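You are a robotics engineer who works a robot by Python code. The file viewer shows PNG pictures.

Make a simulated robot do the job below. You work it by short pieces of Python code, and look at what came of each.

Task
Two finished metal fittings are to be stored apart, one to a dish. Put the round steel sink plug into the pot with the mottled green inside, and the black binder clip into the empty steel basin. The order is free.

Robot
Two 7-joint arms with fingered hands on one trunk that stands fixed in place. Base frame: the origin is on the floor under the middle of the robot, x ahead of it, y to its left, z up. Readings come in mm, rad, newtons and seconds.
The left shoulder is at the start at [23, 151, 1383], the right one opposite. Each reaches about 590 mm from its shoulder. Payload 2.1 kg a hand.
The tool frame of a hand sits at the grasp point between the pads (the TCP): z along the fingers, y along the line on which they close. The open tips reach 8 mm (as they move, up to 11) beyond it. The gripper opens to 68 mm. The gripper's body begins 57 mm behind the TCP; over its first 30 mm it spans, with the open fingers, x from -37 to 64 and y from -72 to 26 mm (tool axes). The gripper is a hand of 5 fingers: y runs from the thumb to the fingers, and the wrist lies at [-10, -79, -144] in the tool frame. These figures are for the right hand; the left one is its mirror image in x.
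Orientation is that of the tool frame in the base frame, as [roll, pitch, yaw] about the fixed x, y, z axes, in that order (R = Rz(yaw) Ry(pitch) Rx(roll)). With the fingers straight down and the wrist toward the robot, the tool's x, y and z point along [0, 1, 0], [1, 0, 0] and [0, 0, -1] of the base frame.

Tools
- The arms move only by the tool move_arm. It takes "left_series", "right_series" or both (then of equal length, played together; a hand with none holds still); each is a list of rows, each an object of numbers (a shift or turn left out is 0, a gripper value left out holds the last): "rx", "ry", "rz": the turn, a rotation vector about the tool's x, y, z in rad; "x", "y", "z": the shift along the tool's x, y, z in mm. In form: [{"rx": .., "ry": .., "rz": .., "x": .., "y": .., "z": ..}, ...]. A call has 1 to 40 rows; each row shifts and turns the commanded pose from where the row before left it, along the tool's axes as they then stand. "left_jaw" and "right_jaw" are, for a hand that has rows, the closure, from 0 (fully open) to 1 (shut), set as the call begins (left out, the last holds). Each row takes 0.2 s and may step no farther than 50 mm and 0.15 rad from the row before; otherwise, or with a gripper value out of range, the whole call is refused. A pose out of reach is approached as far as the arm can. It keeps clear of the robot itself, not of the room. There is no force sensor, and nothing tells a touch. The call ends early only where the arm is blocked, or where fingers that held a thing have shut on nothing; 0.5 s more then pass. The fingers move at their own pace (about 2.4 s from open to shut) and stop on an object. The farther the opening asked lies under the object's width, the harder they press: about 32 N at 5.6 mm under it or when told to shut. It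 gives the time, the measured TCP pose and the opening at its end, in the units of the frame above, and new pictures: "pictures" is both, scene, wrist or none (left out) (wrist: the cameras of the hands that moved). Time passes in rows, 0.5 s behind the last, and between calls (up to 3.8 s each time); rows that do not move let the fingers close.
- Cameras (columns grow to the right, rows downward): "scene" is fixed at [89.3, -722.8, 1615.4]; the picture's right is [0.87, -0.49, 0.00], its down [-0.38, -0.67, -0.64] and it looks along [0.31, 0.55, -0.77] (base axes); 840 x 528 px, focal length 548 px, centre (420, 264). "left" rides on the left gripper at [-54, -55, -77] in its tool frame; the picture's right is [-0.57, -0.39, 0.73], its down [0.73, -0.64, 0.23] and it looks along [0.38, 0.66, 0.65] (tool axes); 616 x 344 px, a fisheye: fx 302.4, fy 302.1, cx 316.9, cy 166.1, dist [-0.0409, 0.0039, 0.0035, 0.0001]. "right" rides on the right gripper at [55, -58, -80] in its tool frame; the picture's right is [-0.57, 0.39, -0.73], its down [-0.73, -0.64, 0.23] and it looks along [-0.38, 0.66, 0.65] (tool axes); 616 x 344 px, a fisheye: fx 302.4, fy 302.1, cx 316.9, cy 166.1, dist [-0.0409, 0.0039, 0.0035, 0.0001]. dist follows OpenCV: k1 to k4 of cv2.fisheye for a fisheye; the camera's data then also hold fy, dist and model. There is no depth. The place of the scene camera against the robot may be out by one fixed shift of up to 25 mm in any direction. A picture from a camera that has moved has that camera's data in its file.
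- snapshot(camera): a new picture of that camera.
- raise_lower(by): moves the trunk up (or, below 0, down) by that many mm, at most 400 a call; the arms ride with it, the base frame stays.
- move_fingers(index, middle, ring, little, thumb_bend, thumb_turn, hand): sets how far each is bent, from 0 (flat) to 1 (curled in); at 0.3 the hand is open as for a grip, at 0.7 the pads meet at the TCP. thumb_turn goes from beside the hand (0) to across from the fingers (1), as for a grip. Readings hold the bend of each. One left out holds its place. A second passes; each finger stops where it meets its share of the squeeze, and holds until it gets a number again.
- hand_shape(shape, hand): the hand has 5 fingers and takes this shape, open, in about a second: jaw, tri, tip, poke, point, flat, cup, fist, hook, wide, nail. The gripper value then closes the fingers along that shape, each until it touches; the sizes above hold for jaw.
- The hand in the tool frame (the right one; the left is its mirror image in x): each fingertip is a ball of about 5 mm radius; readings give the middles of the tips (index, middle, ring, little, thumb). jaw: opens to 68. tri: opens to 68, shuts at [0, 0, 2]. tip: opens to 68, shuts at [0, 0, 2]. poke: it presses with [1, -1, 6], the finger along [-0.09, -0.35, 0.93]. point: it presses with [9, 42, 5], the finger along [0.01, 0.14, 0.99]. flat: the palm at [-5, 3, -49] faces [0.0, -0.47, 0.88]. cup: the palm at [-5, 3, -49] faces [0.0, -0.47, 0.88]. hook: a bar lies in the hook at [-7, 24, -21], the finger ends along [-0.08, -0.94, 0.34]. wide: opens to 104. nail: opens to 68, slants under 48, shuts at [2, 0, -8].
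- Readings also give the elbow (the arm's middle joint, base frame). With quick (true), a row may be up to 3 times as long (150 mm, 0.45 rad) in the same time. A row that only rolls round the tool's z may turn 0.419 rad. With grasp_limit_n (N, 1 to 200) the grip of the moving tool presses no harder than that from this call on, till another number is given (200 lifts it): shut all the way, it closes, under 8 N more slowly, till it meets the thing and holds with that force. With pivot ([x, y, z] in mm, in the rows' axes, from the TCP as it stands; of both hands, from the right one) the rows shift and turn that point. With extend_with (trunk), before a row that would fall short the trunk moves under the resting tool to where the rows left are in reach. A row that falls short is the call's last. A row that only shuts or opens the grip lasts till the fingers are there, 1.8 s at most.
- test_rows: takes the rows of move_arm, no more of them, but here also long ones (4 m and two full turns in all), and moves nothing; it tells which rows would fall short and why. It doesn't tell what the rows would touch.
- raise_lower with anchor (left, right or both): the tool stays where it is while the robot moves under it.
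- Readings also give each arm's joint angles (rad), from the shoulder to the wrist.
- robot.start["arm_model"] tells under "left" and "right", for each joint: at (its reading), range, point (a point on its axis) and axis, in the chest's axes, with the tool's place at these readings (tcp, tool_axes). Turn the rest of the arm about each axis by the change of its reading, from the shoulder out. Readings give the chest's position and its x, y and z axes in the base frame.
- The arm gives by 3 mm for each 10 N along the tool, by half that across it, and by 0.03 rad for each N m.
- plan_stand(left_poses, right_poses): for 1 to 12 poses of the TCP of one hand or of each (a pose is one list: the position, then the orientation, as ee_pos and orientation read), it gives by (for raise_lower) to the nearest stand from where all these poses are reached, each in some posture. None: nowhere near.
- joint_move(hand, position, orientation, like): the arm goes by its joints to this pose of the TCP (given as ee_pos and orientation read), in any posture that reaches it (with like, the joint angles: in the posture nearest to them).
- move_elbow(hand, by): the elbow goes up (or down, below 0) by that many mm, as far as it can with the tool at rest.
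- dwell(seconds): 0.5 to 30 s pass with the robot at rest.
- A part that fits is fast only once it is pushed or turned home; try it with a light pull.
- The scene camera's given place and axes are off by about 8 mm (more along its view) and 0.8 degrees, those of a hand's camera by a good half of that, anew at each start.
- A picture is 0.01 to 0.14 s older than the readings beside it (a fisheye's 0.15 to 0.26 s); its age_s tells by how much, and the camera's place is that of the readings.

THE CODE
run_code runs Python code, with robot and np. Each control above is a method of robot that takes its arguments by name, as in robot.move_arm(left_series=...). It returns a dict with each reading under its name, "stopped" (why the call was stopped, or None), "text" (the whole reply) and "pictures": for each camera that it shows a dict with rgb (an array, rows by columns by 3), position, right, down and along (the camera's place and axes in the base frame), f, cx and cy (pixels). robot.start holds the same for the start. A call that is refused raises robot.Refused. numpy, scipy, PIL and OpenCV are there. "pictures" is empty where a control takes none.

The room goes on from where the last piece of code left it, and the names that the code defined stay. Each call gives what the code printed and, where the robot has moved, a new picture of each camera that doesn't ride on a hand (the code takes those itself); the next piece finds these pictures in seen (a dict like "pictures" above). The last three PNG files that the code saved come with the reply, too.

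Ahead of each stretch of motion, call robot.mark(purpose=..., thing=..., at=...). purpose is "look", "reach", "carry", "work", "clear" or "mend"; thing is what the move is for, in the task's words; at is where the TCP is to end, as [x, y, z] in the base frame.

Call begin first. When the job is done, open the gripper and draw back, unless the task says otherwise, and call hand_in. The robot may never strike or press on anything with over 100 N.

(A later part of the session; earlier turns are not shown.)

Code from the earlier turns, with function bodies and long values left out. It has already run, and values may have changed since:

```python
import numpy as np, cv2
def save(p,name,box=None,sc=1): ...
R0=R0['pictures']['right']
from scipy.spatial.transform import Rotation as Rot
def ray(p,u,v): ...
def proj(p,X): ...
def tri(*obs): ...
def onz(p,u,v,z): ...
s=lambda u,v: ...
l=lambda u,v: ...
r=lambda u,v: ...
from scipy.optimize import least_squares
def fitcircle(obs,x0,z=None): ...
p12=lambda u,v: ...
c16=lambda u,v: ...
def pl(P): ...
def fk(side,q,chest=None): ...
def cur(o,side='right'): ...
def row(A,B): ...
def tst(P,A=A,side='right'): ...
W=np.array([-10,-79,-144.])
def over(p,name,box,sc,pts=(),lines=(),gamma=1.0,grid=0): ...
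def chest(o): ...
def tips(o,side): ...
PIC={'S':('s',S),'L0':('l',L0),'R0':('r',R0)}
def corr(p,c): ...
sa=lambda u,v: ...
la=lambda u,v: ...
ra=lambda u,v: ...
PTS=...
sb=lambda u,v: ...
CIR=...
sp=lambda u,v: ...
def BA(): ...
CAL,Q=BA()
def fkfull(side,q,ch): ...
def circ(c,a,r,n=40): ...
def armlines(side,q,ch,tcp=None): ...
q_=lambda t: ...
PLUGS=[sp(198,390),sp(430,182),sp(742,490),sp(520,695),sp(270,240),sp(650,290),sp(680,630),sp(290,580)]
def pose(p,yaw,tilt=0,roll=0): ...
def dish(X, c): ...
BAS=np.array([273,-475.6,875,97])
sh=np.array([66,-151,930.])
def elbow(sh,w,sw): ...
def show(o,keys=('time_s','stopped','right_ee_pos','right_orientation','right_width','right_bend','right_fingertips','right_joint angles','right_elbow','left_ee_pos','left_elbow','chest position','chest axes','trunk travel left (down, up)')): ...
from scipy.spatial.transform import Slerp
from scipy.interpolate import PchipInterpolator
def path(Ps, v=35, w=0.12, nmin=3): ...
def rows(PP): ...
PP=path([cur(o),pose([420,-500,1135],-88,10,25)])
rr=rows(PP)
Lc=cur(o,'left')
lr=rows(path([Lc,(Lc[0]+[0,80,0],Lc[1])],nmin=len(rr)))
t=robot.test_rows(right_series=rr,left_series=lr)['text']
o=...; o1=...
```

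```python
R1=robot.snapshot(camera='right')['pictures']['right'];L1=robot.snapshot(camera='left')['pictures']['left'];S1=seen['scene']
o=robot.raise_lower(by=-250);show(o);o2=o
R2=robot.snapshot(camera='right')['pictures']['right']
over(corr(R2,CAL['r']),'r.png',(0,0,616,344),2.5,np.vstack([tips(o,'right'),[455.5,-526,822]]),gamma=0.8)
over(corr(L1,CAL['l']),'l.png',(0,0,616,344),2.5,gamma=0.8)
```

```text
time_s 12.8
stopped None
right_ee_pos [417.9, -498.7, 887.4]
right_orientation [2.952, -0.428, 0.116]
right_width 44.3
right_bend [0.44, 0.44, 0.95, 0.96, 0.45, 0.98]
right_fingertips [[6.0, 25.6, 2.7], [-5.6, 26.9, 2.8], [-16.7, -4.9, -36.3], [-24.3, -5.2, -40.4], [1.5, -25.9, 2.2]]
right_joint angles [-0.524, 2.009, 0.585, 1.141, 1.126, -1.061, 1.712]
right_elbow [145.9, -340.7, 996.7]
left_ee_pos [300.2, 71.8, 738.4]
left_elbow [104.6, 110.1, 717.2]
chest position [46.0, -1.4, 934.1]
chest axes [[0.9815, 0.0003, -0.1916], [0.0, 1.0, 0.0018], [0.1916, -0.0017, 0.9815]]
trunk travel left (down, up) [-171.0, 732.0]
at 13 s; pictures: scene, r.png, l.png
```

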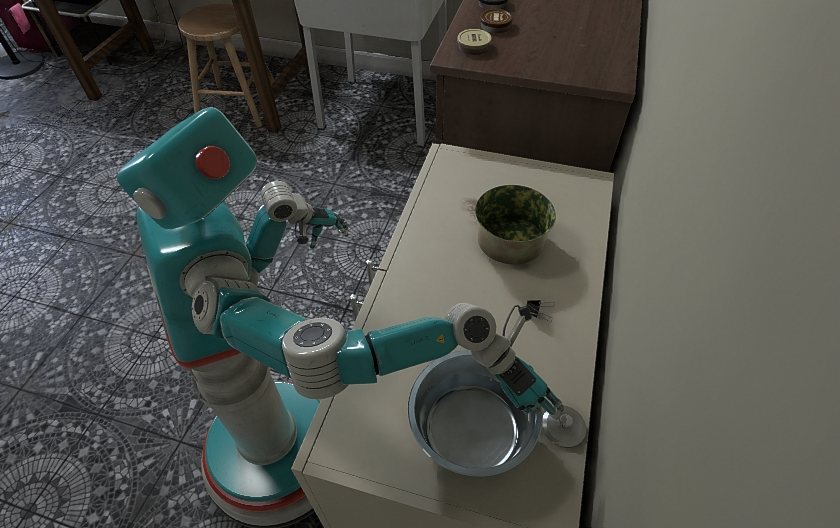

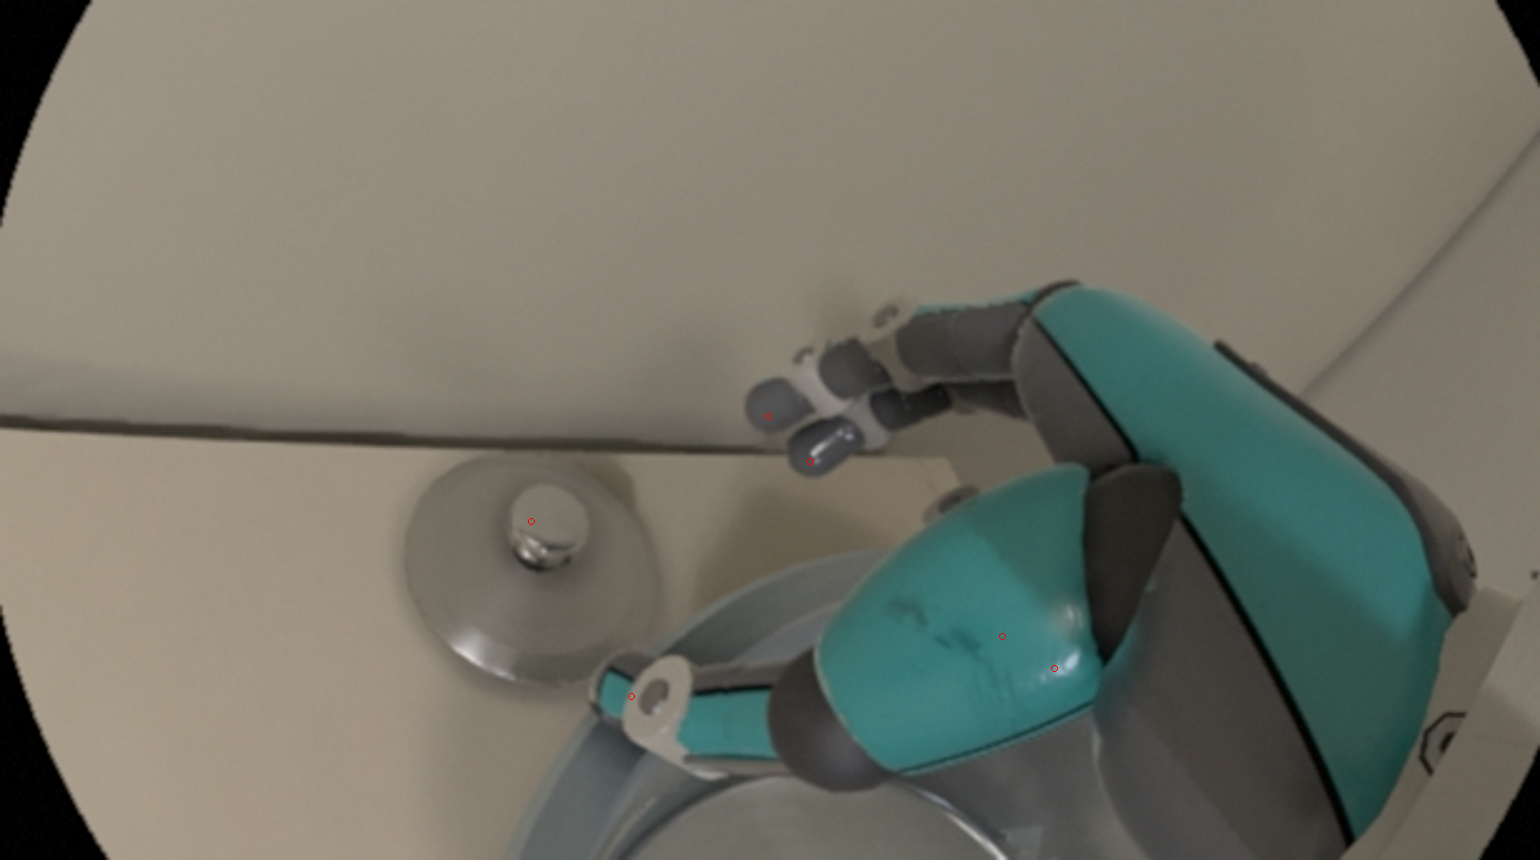

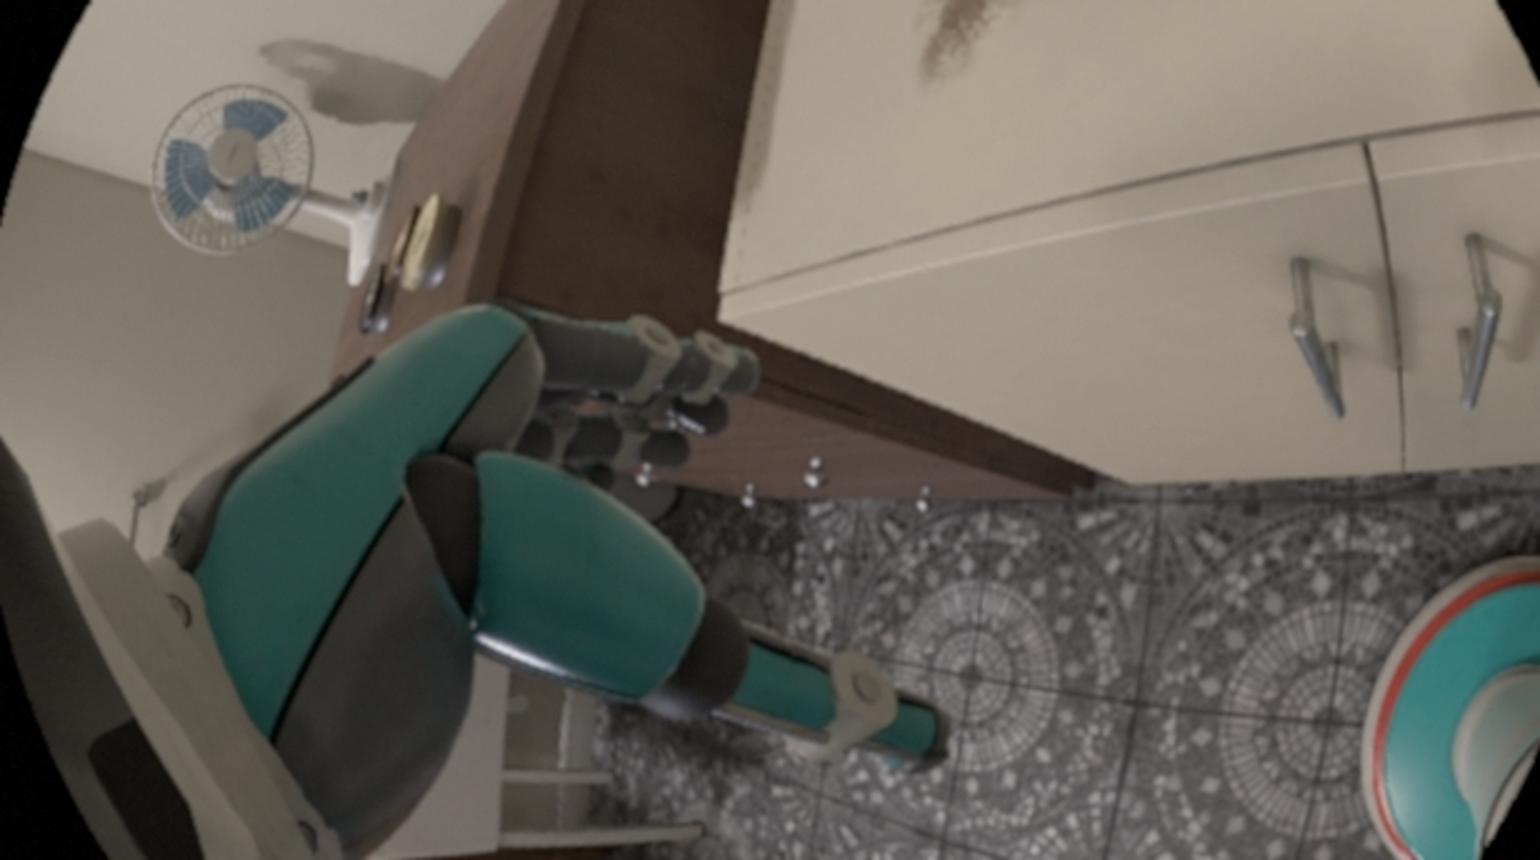

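```python
print(o['text'])
S2=robot.snapshot(camera='scene')['pictures']['scene']
QS2=corr(S2,CAL['s'])
over(QS2,'s.png',(370,280,620,528),6,tips(o,'right'),[circ(BAS[:3],[0,0,1],97)],gamma=0.7)
over(corr(R2,CAL['r']),'r.png',(140,160,440,344),5,gamma=0.8)
over(corr(R1,CAL['r']),'r1.png',(140,260,340,344),8,gamma=0.8)
```

```text
time_s: 12.8
left_ee_pos: [300.2, 71.8, 738.4]
left_orientation: [-3.14, -0.001, 1.571]
left_width: 67.9
left_shape: jaw
left_bend: [0.3, 0.3, 0.3, 0.3, 0.3, 0.97]
left_fingertips: [[-4.1, 37.7, 1.9], [7.0, 38.6, 2.9], [18.4, 38.2, -0.2], [28.4, 37.6, -12.4], [-0.4, -38.5, 1.8]]
left_joint angles: [0.279, -0.147, -0.367, 2.524, -0.344, -2.009, 0.094]
left_elbow: [104.6, 110.1, 717.2]
right_ee_pos: [417.9, -498.7, 887.4]
right_orientation: [2.952, -0.428, 0.116]
right_width: 44.3
right_shape: tri
right_bend: [0.44, 0.44, 0.95, 0.96, 0.45, 0.98]
right_fingertips: [[6.0, 25.6, 2.7], [-5.6, 26.9, 2.8], [-16.7, -4.9, -36.3], [-24.3, -5.2, -40.4], [1.5, -25.9, 2.2]]
right_joint angles: [-0.524, 2.009, 0.585, 1.141, 1.126, -1.061, 1.712]
right_elbow: [145.9, -340.7, 996.7]
trunk travel left (down, up): [-171.0, 732.0]
chest position: [46.0, -1.4, 934.1]
chest axes: [[0.9815, 0.0003, -0.1916], [0.0, 1.0, 0.0018], [0.1916, -0.0017, 0.9815]]
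at 13 s; pictures: s.png, r.png, r1.png
```

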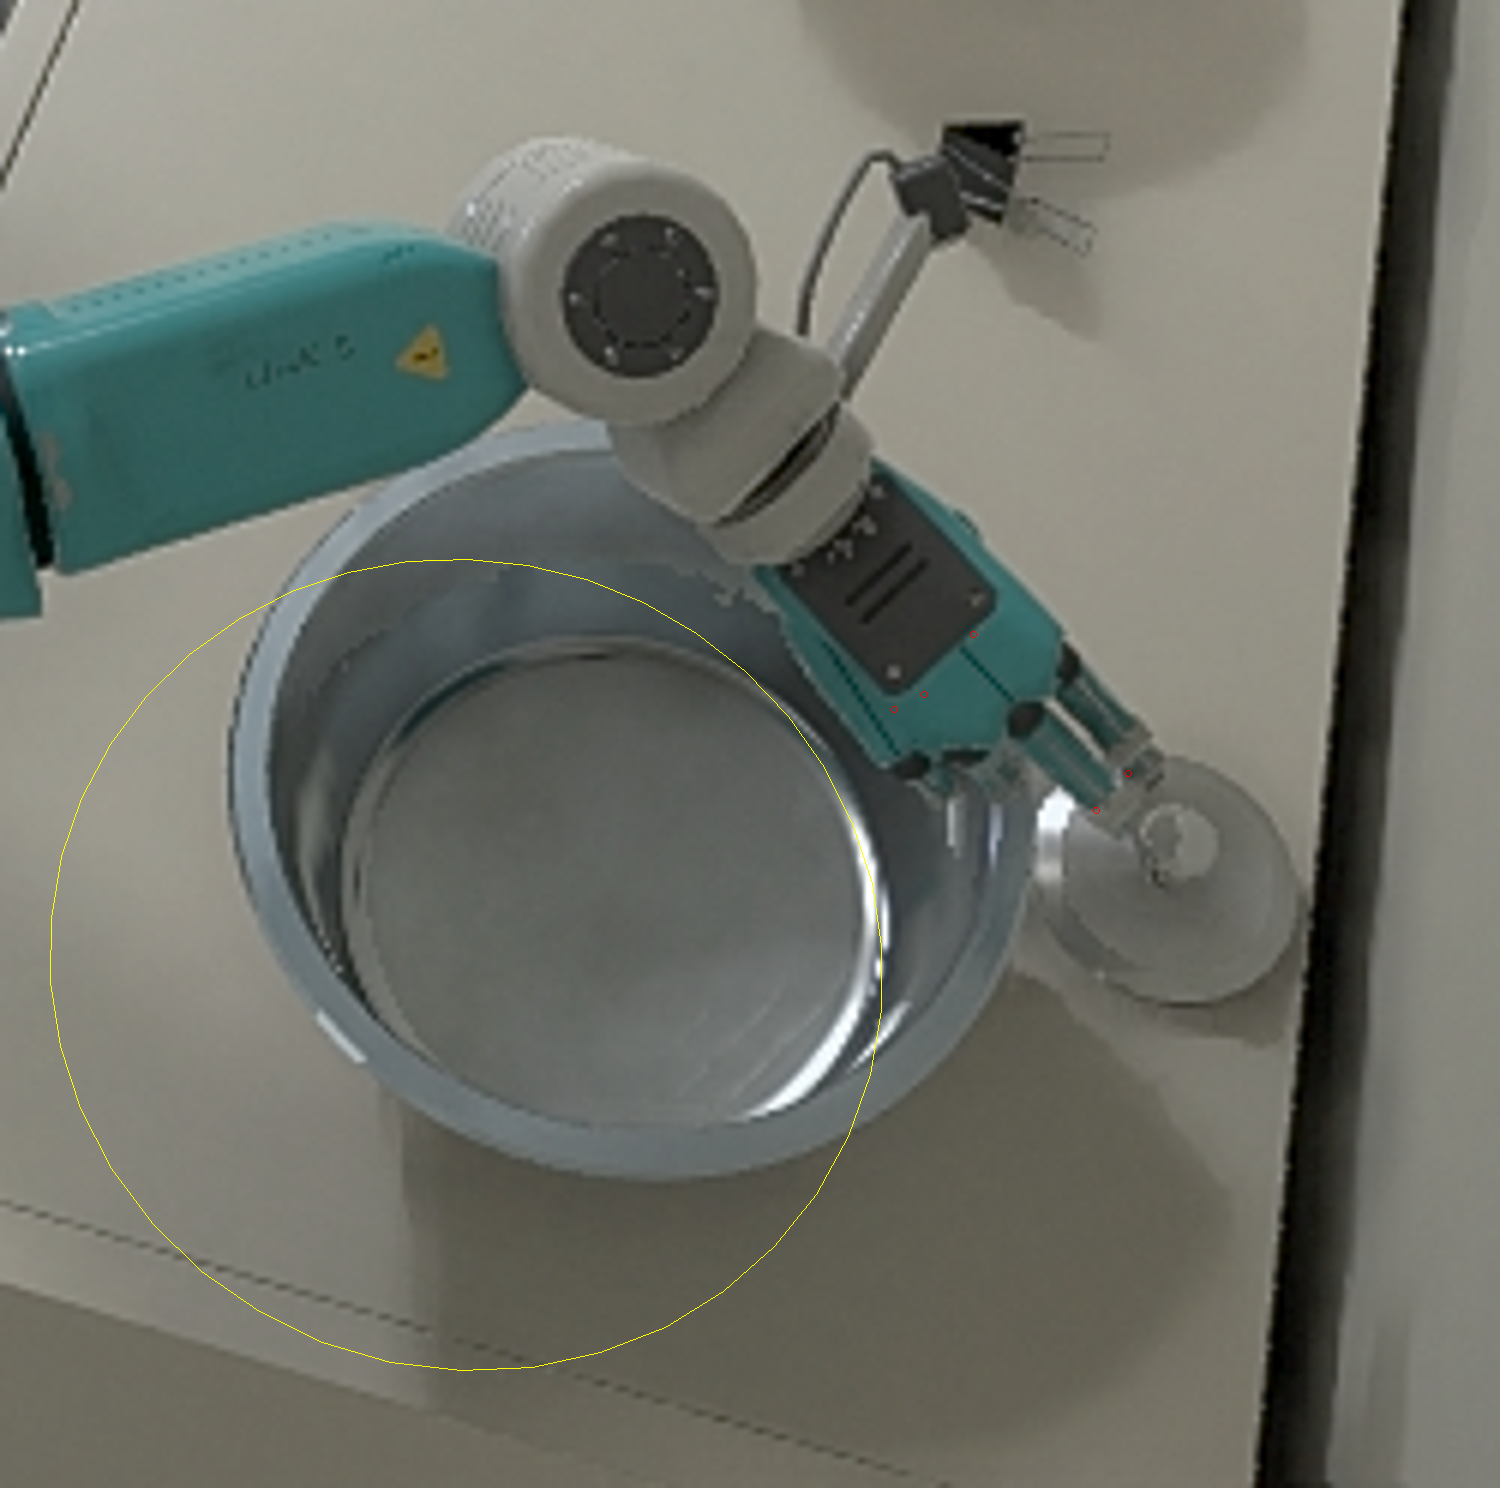

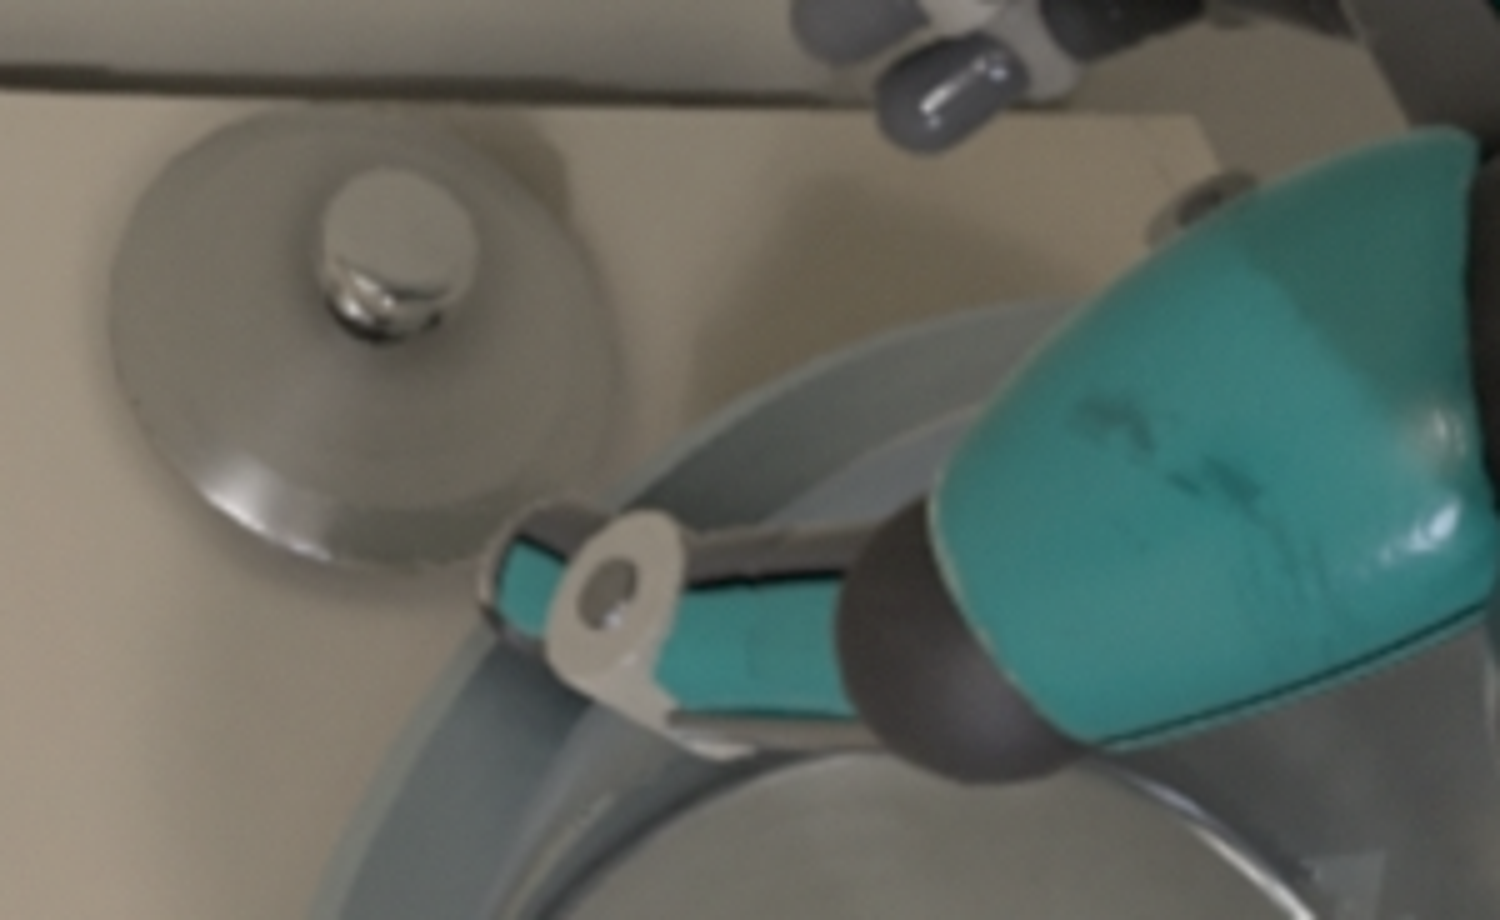

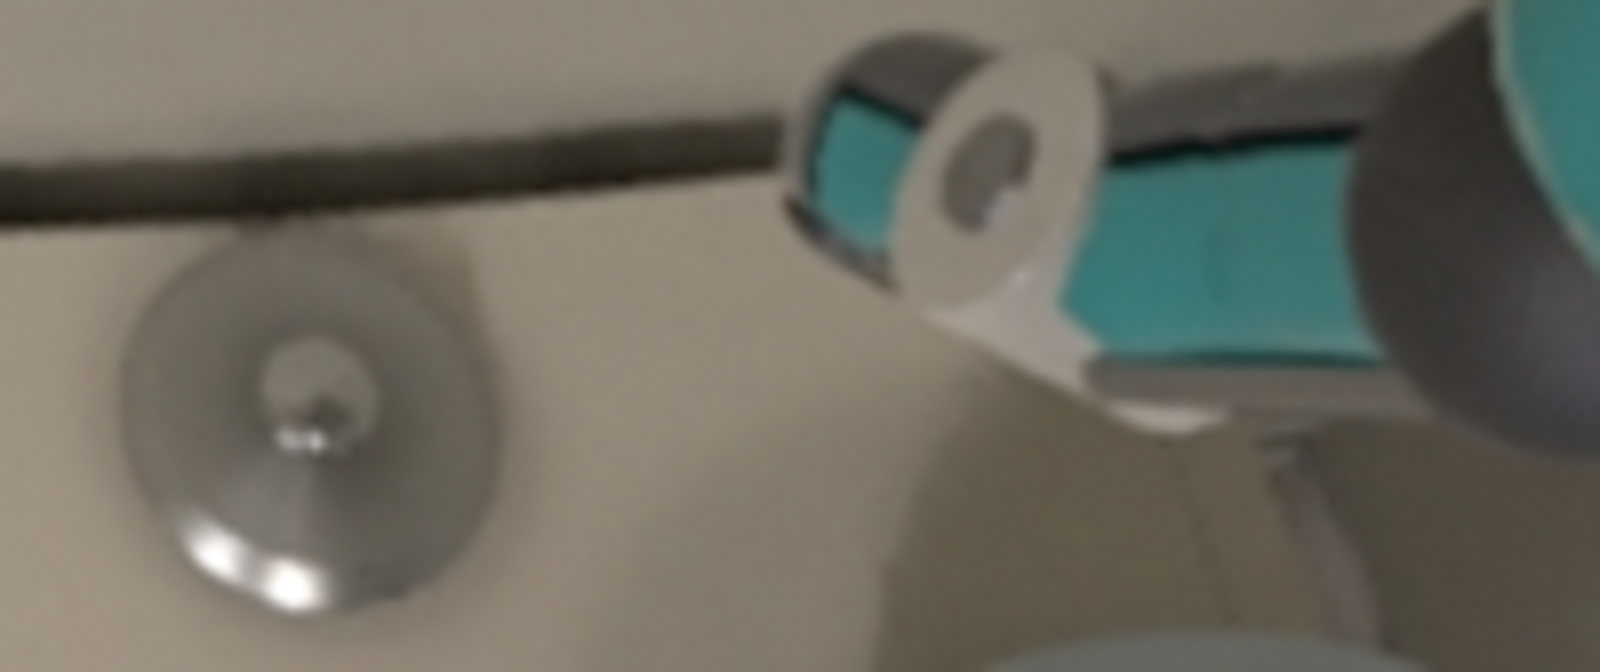

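```python
PIC.update({'R1':('r',R1),'R2':('r',R2),'L1':('l',L1),'S2':('s',S2)})
r2=lambda u,v:('R2',140+u/5,160+v/5);r1=lambda u,v:('R1',140+u/8,260+v/8);l1=lambda u,v:('L1',u/2.5,v/2.5);s2=lambda u,v:('S2',370+u/6,280+v/6)
PTS['split'][0].append(l1(1366,143));PTS['flf'][0].append(l1(721,294));PTS['h1'][0].append(l1(1301,325));PTS['h2'][0].append(l1(1489,302))
PTS['knob']=([sp(499,367),r1(319,394),r2(400,238)],None)
PTS['nrb']=([ra(1042,945),r2(1194,116)],'T')
CIR['plug']=(PLUGS+[r1(120,400),r1(499,430),r1(305,228),r1(315,613),r2(110,310),r2(618,370),r2(380,569),r2(330,103),r2(190,470),r2(170,163)],[455,-526,803,34])
CIR['knobc']=([sp(420,365),sp(495,287),sp(578,370),sp(505,447),r1(261,390),r1(378,398),r1(317,336),r2(321,235),r2(478,245),r2(395,168),r2(405,308)],[455,-526,822,10])
BAS2=[s2(228,770),s2(660,1180),s2(1036,830),s2(350,1075),s2(930,1060),s2(350,512),s2(590,420),r2(1050,301),r2(800,370),r2(620,495),r2(450,665),r2(310,910)]
CAL,Q=BA()
def fit3(obs,x0):
    def f(x):
        n=np.array([x[4],x[5],1]);n/=np.linalg.norm(n);e=[]
        for t in obs:
            oo,d=ray(*q_(t));X=oo+d*((x[:3]-oo)@n)/(d@n);e.append(np.linalg.norm(X-x[:3])-x[3])
        return e
    R=least_squares(f,x0);return R.x.round(3),R.fun.round(1)
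print(fit3(BAS2,[330,-470,875,97,0,0]));print(fitcircle([q_(t) for t in BAS2],[330,-470,97,875]));print(fitcircle([q_(t) for t in BAS2[:7]],[330,-470,97,875],875))
print(tips(o,'right'))
for p_,o_ in((R0,robot.start),(R1,o1),(R2,o2)):
    c=cur(o_);print(c[1].T@(p_['position']-c[0]),c[1].T@p_['along'])
```

```text
split [ 352.6 -112.7  800.7] [[-0.4, -0.1], [0.2, 0.5], [-0.6, 0.2], [-0.5, -2.0]]
flf [634.1 167.4 801. ] [[-0.2, 0.0], [0.1, -0.5], [-0.1, 0.2]]
flb [ 918.7 -113.1  801. ] [[0.0, -0.2], [0.2, 0.0]]
nrf [  72.7 -393.7  801. ] [[-0.4, 0.5], [0.2, -0.8]]
e1 [ 334.5 -286.2  813.9] [[0.6, -0.5], [0.3, 0.3], [-0.1, 0.4]]
e2 [ 320.  -301.   813.9] [[0.1, -0.4], [0.1, 0.5], [0.4, 0.4]]
e3 [ 308.7 -260.5  813.7] [[0.1, -0.1], [0.3, -0.3], [-0.2, -0.2]]
e4 [ 349.4 -301.9  813.9] [[0.0, -0.3], [-0.2, 0.1], [0.0, 0.6]]
etxt [ 313.6 -280.3  813.8] [[0.0, -0.2], [0.1, 0.0], [0.1, 0.1]]
h1 [345.6 -39.3 754.5] [[0.1, -0.0], [-0.0, 0.1], [0.1, -0.0]]
h2 [ 280.3 -104.1  755.1] [[0.2, 0.2], [-0.2, -1.0], [0.1, -0.6], [0.4, 0.6]]
ctip [ 528.3 -320.9  801.2] [[0.4, -0.1], [0.0, 0.3], [-0.3, 0.3]]
f1 [601.8 594.5  -0. ] [[0.7, -0.5], [1.0, 1.0]]
f2 [395.3 395.5   0. ] [[-0.7, 0.5], [-1.3, -0.9]]
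knob [ 451.9 -526.3  826.6] [[0.0, -0.1], [-0.4, -0.3], [0.2, 0.1]]
nrb [ 353.9 -677.7  801. ] [[0.3, 0.1], [-0.1, 0.2]]
kn S [ 0.3 -0.9]
kn S [-1.9  0.5]
kn S [ 1.4 -0.6]
kn R0 [0.8 1.4]
kn R0 [-1.6 -0.6]
kn R0 [1.5 0. ]
kn R0 [ 3.2 -0.4]
kn L0 [0.4 0.4]
kn L0 [ 0.6 -1. ]
kn L0 [1. 2.]
kn L0 [-0.2 -2.1]
basin [ 271.5 -474.7  875.2   96.5] [-0.5  0.1  0.1  1.   0.5  1.7 -1.2  0.3 -0.7 -0.5 -0.7  0.3]
pot [ 603.8 -165.8  881.8   75.2] [ 0.4  0.3  0.7 -0.1 -0.1 -1.3  0.5 -0.9]
plug [ 451.4 -526.7  807.4   33.7] [ 0.7  0.7  0.6  0.5  0.4 -0.8  0.4 -1.5 -0.4 -0.7  0.8  1.4  0.  -0.4
 -0.1 -0.3 -1.  -0.4]
knobc [ 451.8 -526.4  826.8    9.8] [ 0.1  0.9  0.   0.7 -0.4  0.3 -0.2  0.1 -0.7 -0.1 -0.5]
table [800.99697955 813.85242744] cams [[ 10.5  -6.3  -1.1  -1.  -15.1   0.8]
 [  3.5   4.3 -14.4   2.2   7.2   2.4]
 [  5.1   2.6   3.3  -1.   -1.6  10.3]]
(array([ 3.26115e+02, -4.58105e+02,  8.72882e+02,  9.69800e+01,
       -6.90000e-02,  2.20000e-02]), array([-0.9, -0.4,  0.7,  0.8, -0.3,  0.8, -0.5, -0.3,  0.2, -0.2,  0.2,
       -0.3]))
(array([ 325.7, -459.8,   96.9,  876.1]), array([-1. , -0.5,  0.4,  2.2, -1.9, -0.4,  0.1,  0.3,  0.5, -0. ,  0.3,
        0. ]))
(array([ 325.6, -459.3,   96.8]), array([-1.2, -0.4,  1. ,  2. , -1.5, -0.4,  0.4]))
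[[ 425.39502827 -523.65031752  891.86723705]
 [ 415.00173241 -526.16569363  887.18618116]
 [ 387.14346545 -490.55174805  912.06235132]
 [ 378.51526075 -490.48260635  912.51984785]
 [ 419.26257527 -473.35064561  881.61608949]]
[ 56.23236898 -58.67039085 -78.85046555] [-0.37811892  0.66382949  0.64536577]
[ 55.60045699 -56.40146831 -80.310669  ] [-0.3762977   0.66333006  0.64684042]
[ 56.14189975 -57.70291414 -79.1183973 ] [-0.37444302  0.66510353  0.64603034]
at 13 s; pictures: none, as the robot has not moved
```

```python
A=cur(o)
X,e=tri((Q['R2'],957/2.5,503/2.5),q_(s2(1008,772)));print('ring PIP',X,e,A[1].T@(X-A[0]))
oo,dd=ray(*q_(s2(945,790)))
for k in range(770,830,10): print(A[1].T@(oo+k*dd-A[0]))
C1=np.array([326,-459,0.]);C0=np.array([271.5,-474.7,0]);d=(C0-C1)/np.linalg.norm(C0-C1)
ori=(-68,4,-6);Z=np.array([0,0,1.])
a=C1-112*d;b=C0-101.6*d
P1=path([A,(A[0]+[2,2,11],A[1]),pose(a+[-2,-8,898],*ori),pose(a+882*Z,*ori),pose(a+869*Z,*ori)],v=16,w=0.11)
P2=path([P1[-1],pose(b+869*Z,*ori)],v=7)
rr=rows(P1)+rows(P2);print(len(rr),robot.test_rows(right_series=rr)['text'])
ft=np.array(o['right_fingertips'])
for P in P1: print(P[0].round(),dish(P[0]+ft@P[1].T,np.array([326,-459,876,97])).round())
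```

```text
ring PIP [ 394.5 -513.8  906. ] [1.4, 1.4] [-15.01625408  17.21387903 -24.4892728 ]
[-28.80259079  23.14711314 -55.57131873]
[-29.0931022   19.07943165 -46.44062487]
[-29.38361361  15.01175016 -37.30993101]
[-29.67412503  10.94406867 -28.17923714]
[-29.96463644   6.87638717 -19.04854328]
[-30.25514785   2.80870568  -9.91784942]
23 every row is in reach
right fingertips at the last pose, as now bent (base frame): [[386.0, -469.0, 866.0], [376.0, -475.0, 867.0], [357.0, -445.0, 904.0], [350.0, -447.0, 909.0], [363.0, -423.0, 863.0]]
[ 418. -499.  887.] [27. 18. 46. 51.  6.]
[ 419. -498.  892.] [30. 22. 50. 55. 11.]
[ 420. -496.  898.] [35. 27. 55. 59. 17.]
[ 422. -490.  898.] [34. 27. 56. 61. 17.]
[ 424. -480.  898.] [33. 26. 57. 63. 17.]
[ 426. -468.  898.] [31. 25. 58. 64. 17.]
[ 428. -455.  898.] [30. 25. 59. 64. 18.]
[ 430. -443.  898.] [31. 25. 59. 65. 19.]
[ 432. -434.  897.] [31. 25. 58. 64. 21.]
[ 434. -428.  882.] [26. 16. 44. 49. 17.]
[ 434. -428.  873.] [26. 15. 35. 40. 17.]
[ 434. -428.  869.] [26. 15. 30. 36. 17.]
at 13 s; pictures: scene
```

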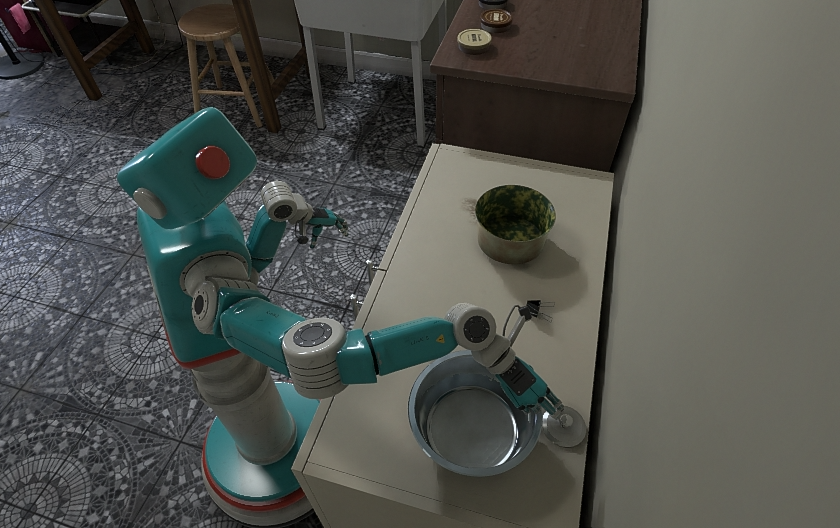

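```python
robot.mark(purpose='mend',thing='empty steel basin',at=[float(x) for x in P2[-1][0]])
o=robot.move_arm(right_series=rr);show(o);o3=o
S3=robot.snapshot(camera='scene')['pictures']['scene'];R3=robot.snapshot(camera='right')['pictures']['right']
BAS=np.array([271.5,-474.7,875.2,96.7])
over(corr(S3,CAL['s']),'s.png',(340,280,620,528),5,tips(o,'right'),[circ(BAS[:3],[0,0,1],97)],gamma=0.7)
over(corr(R3,CAL['r']),'r.png',(0,0,616,344),2.5,np.vstack([tips(o,'right'),[451.8,-526.4,826.8]]),[circ(BAS[:3],[0,0,1],97,100)],gamma=0.8)
```

```text
time_s 18.3
stopped None
right_ee_pos [371.5, -446.9, 868.7]
right_orientation [3.067, 0.1, 0.374]
right_width 45.5
right_bend [0.44, 0.44, 0.95, 0.96, 0.43, 0.99]
right_fingertips [[6.0, 25.6, 2.7], [-5.6, 26.9, 2.8], [-16.7, -4.9, -36.3], [-24.3, -5.2, -40.4], [0.1, -26.5, 2.5]]
right_joint angles [-0.37, 2.009, 0.497, 1.384, 1.234, -1.391, 1.269]
right_elbow [136.3, -345.2, 1005.7]
left_ee_pos [300.3, 71.8, 737.9]
left_elbow [103.5, 108.6, 717.3]
chest position [46.3, -1.7, 934.0]
chest axes [[0.9814, 0.0004, -0.192], [0.0, 1.0, 0.0021], [0.192, -0.002, 0.9814]]
trunk travel left (down, up) [-171.0, 732.0]
at 18 s; pictures: scene, s.png, r.png
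```

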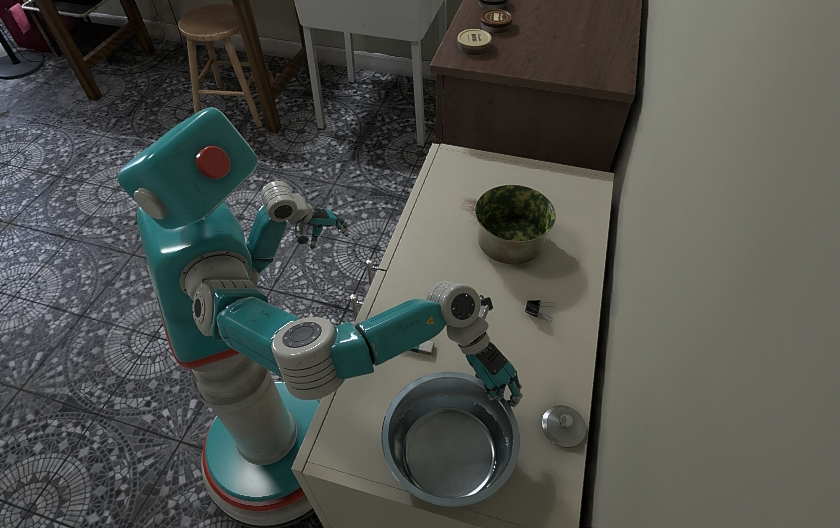

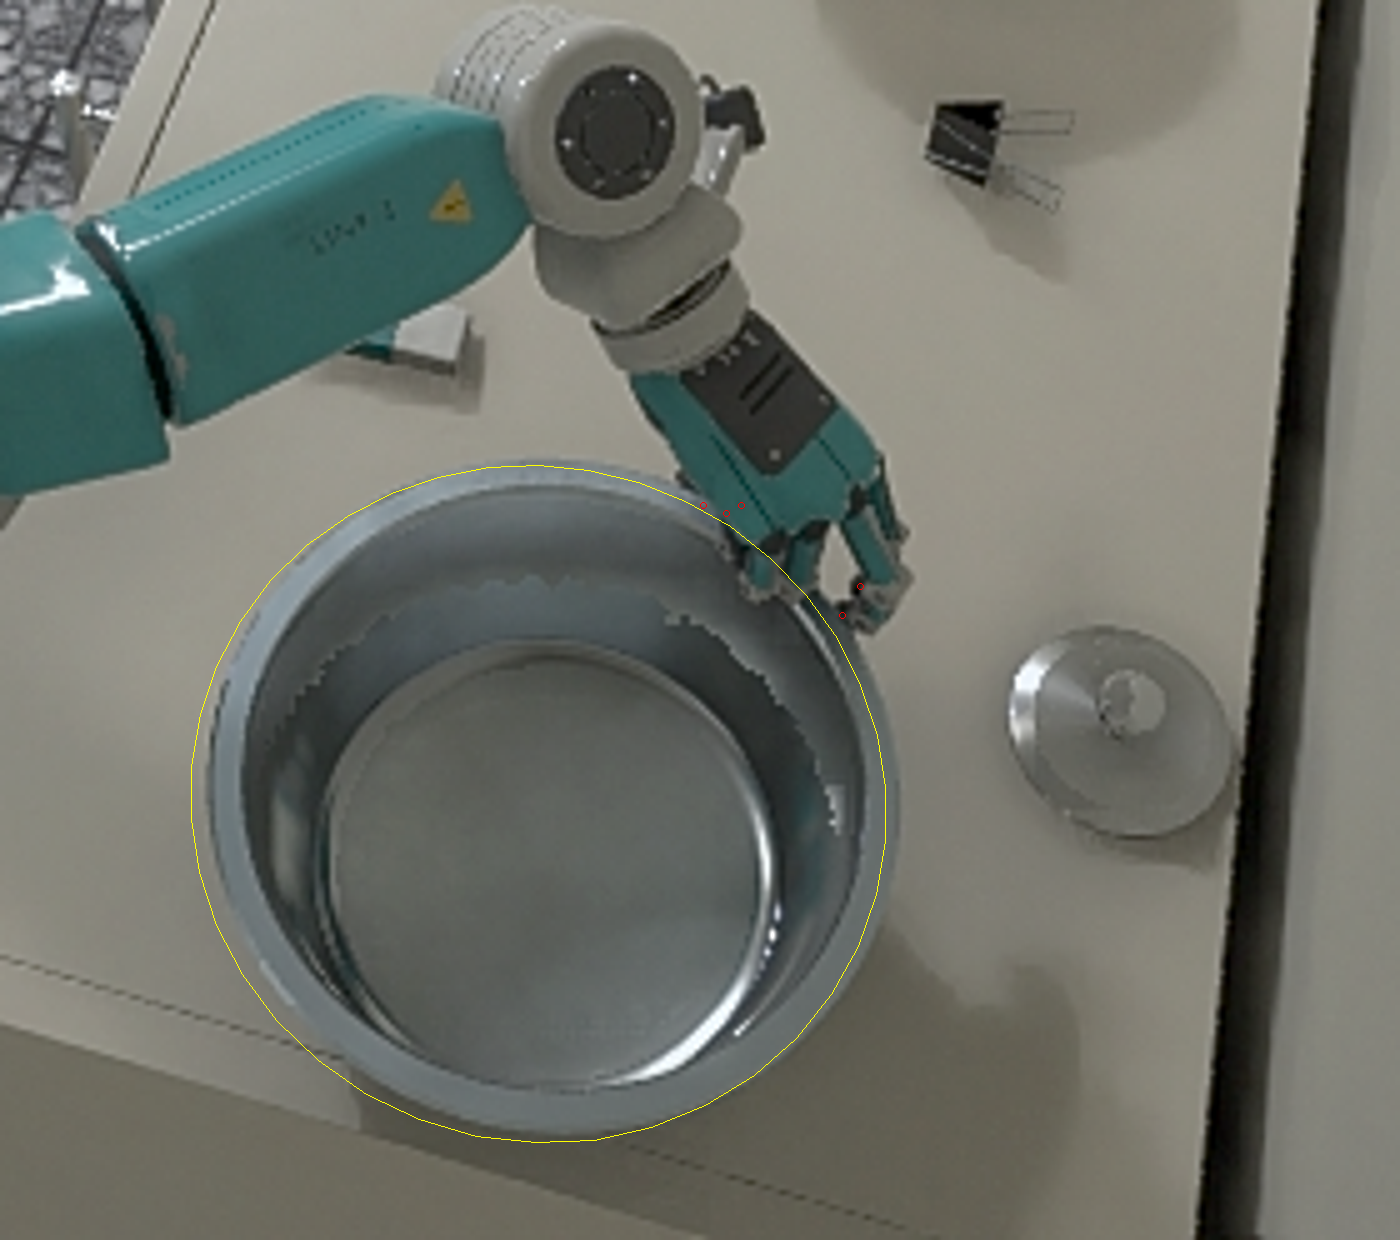

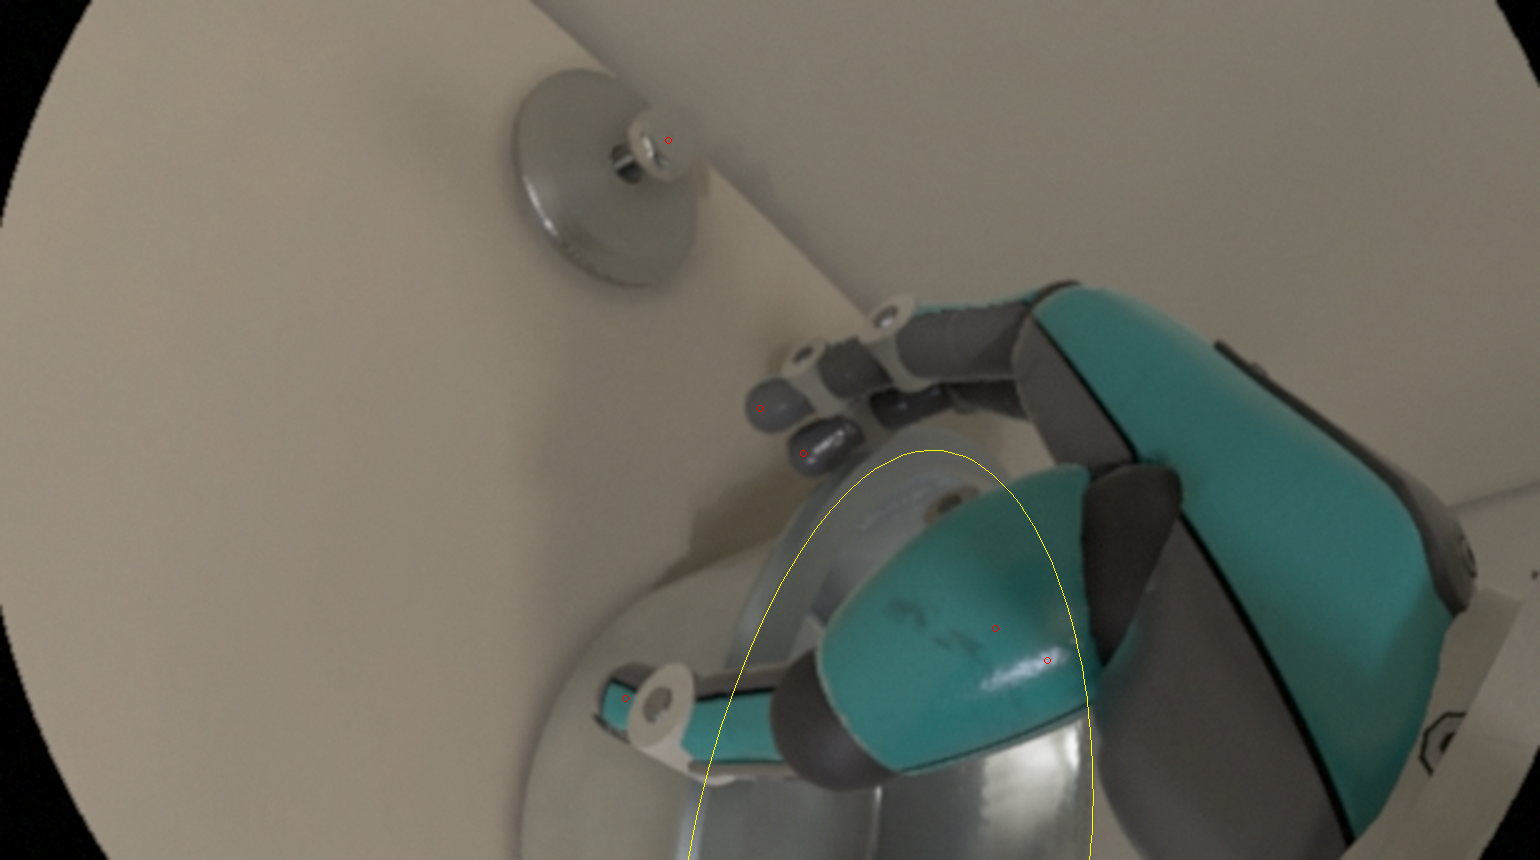

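```python
BAS=np.array([276.5,-474.7,875.5,97])
QR3=corr(R3,CAL['r'])
over(QR3,'r.png',(190,15,300,125),11,gamma=0.8)
c=np.array([451.6,-526.5,0])
Ls=[circ(c+z*Z,Z,r_) for z,r_ in ((807,33.7),(802,33),(812,5),(820,9.8),(827,9.8))]
over(QR3,'r1.png',(190,15,300,125),11,(),Ls,gamma=0.8)
over(Q['R2'],'r2.png',(150,170,280,290),9,(),Ls,gamma=0.8)
```

```text
at 18 s; pictures: r.png, r1.png, r2.png
```

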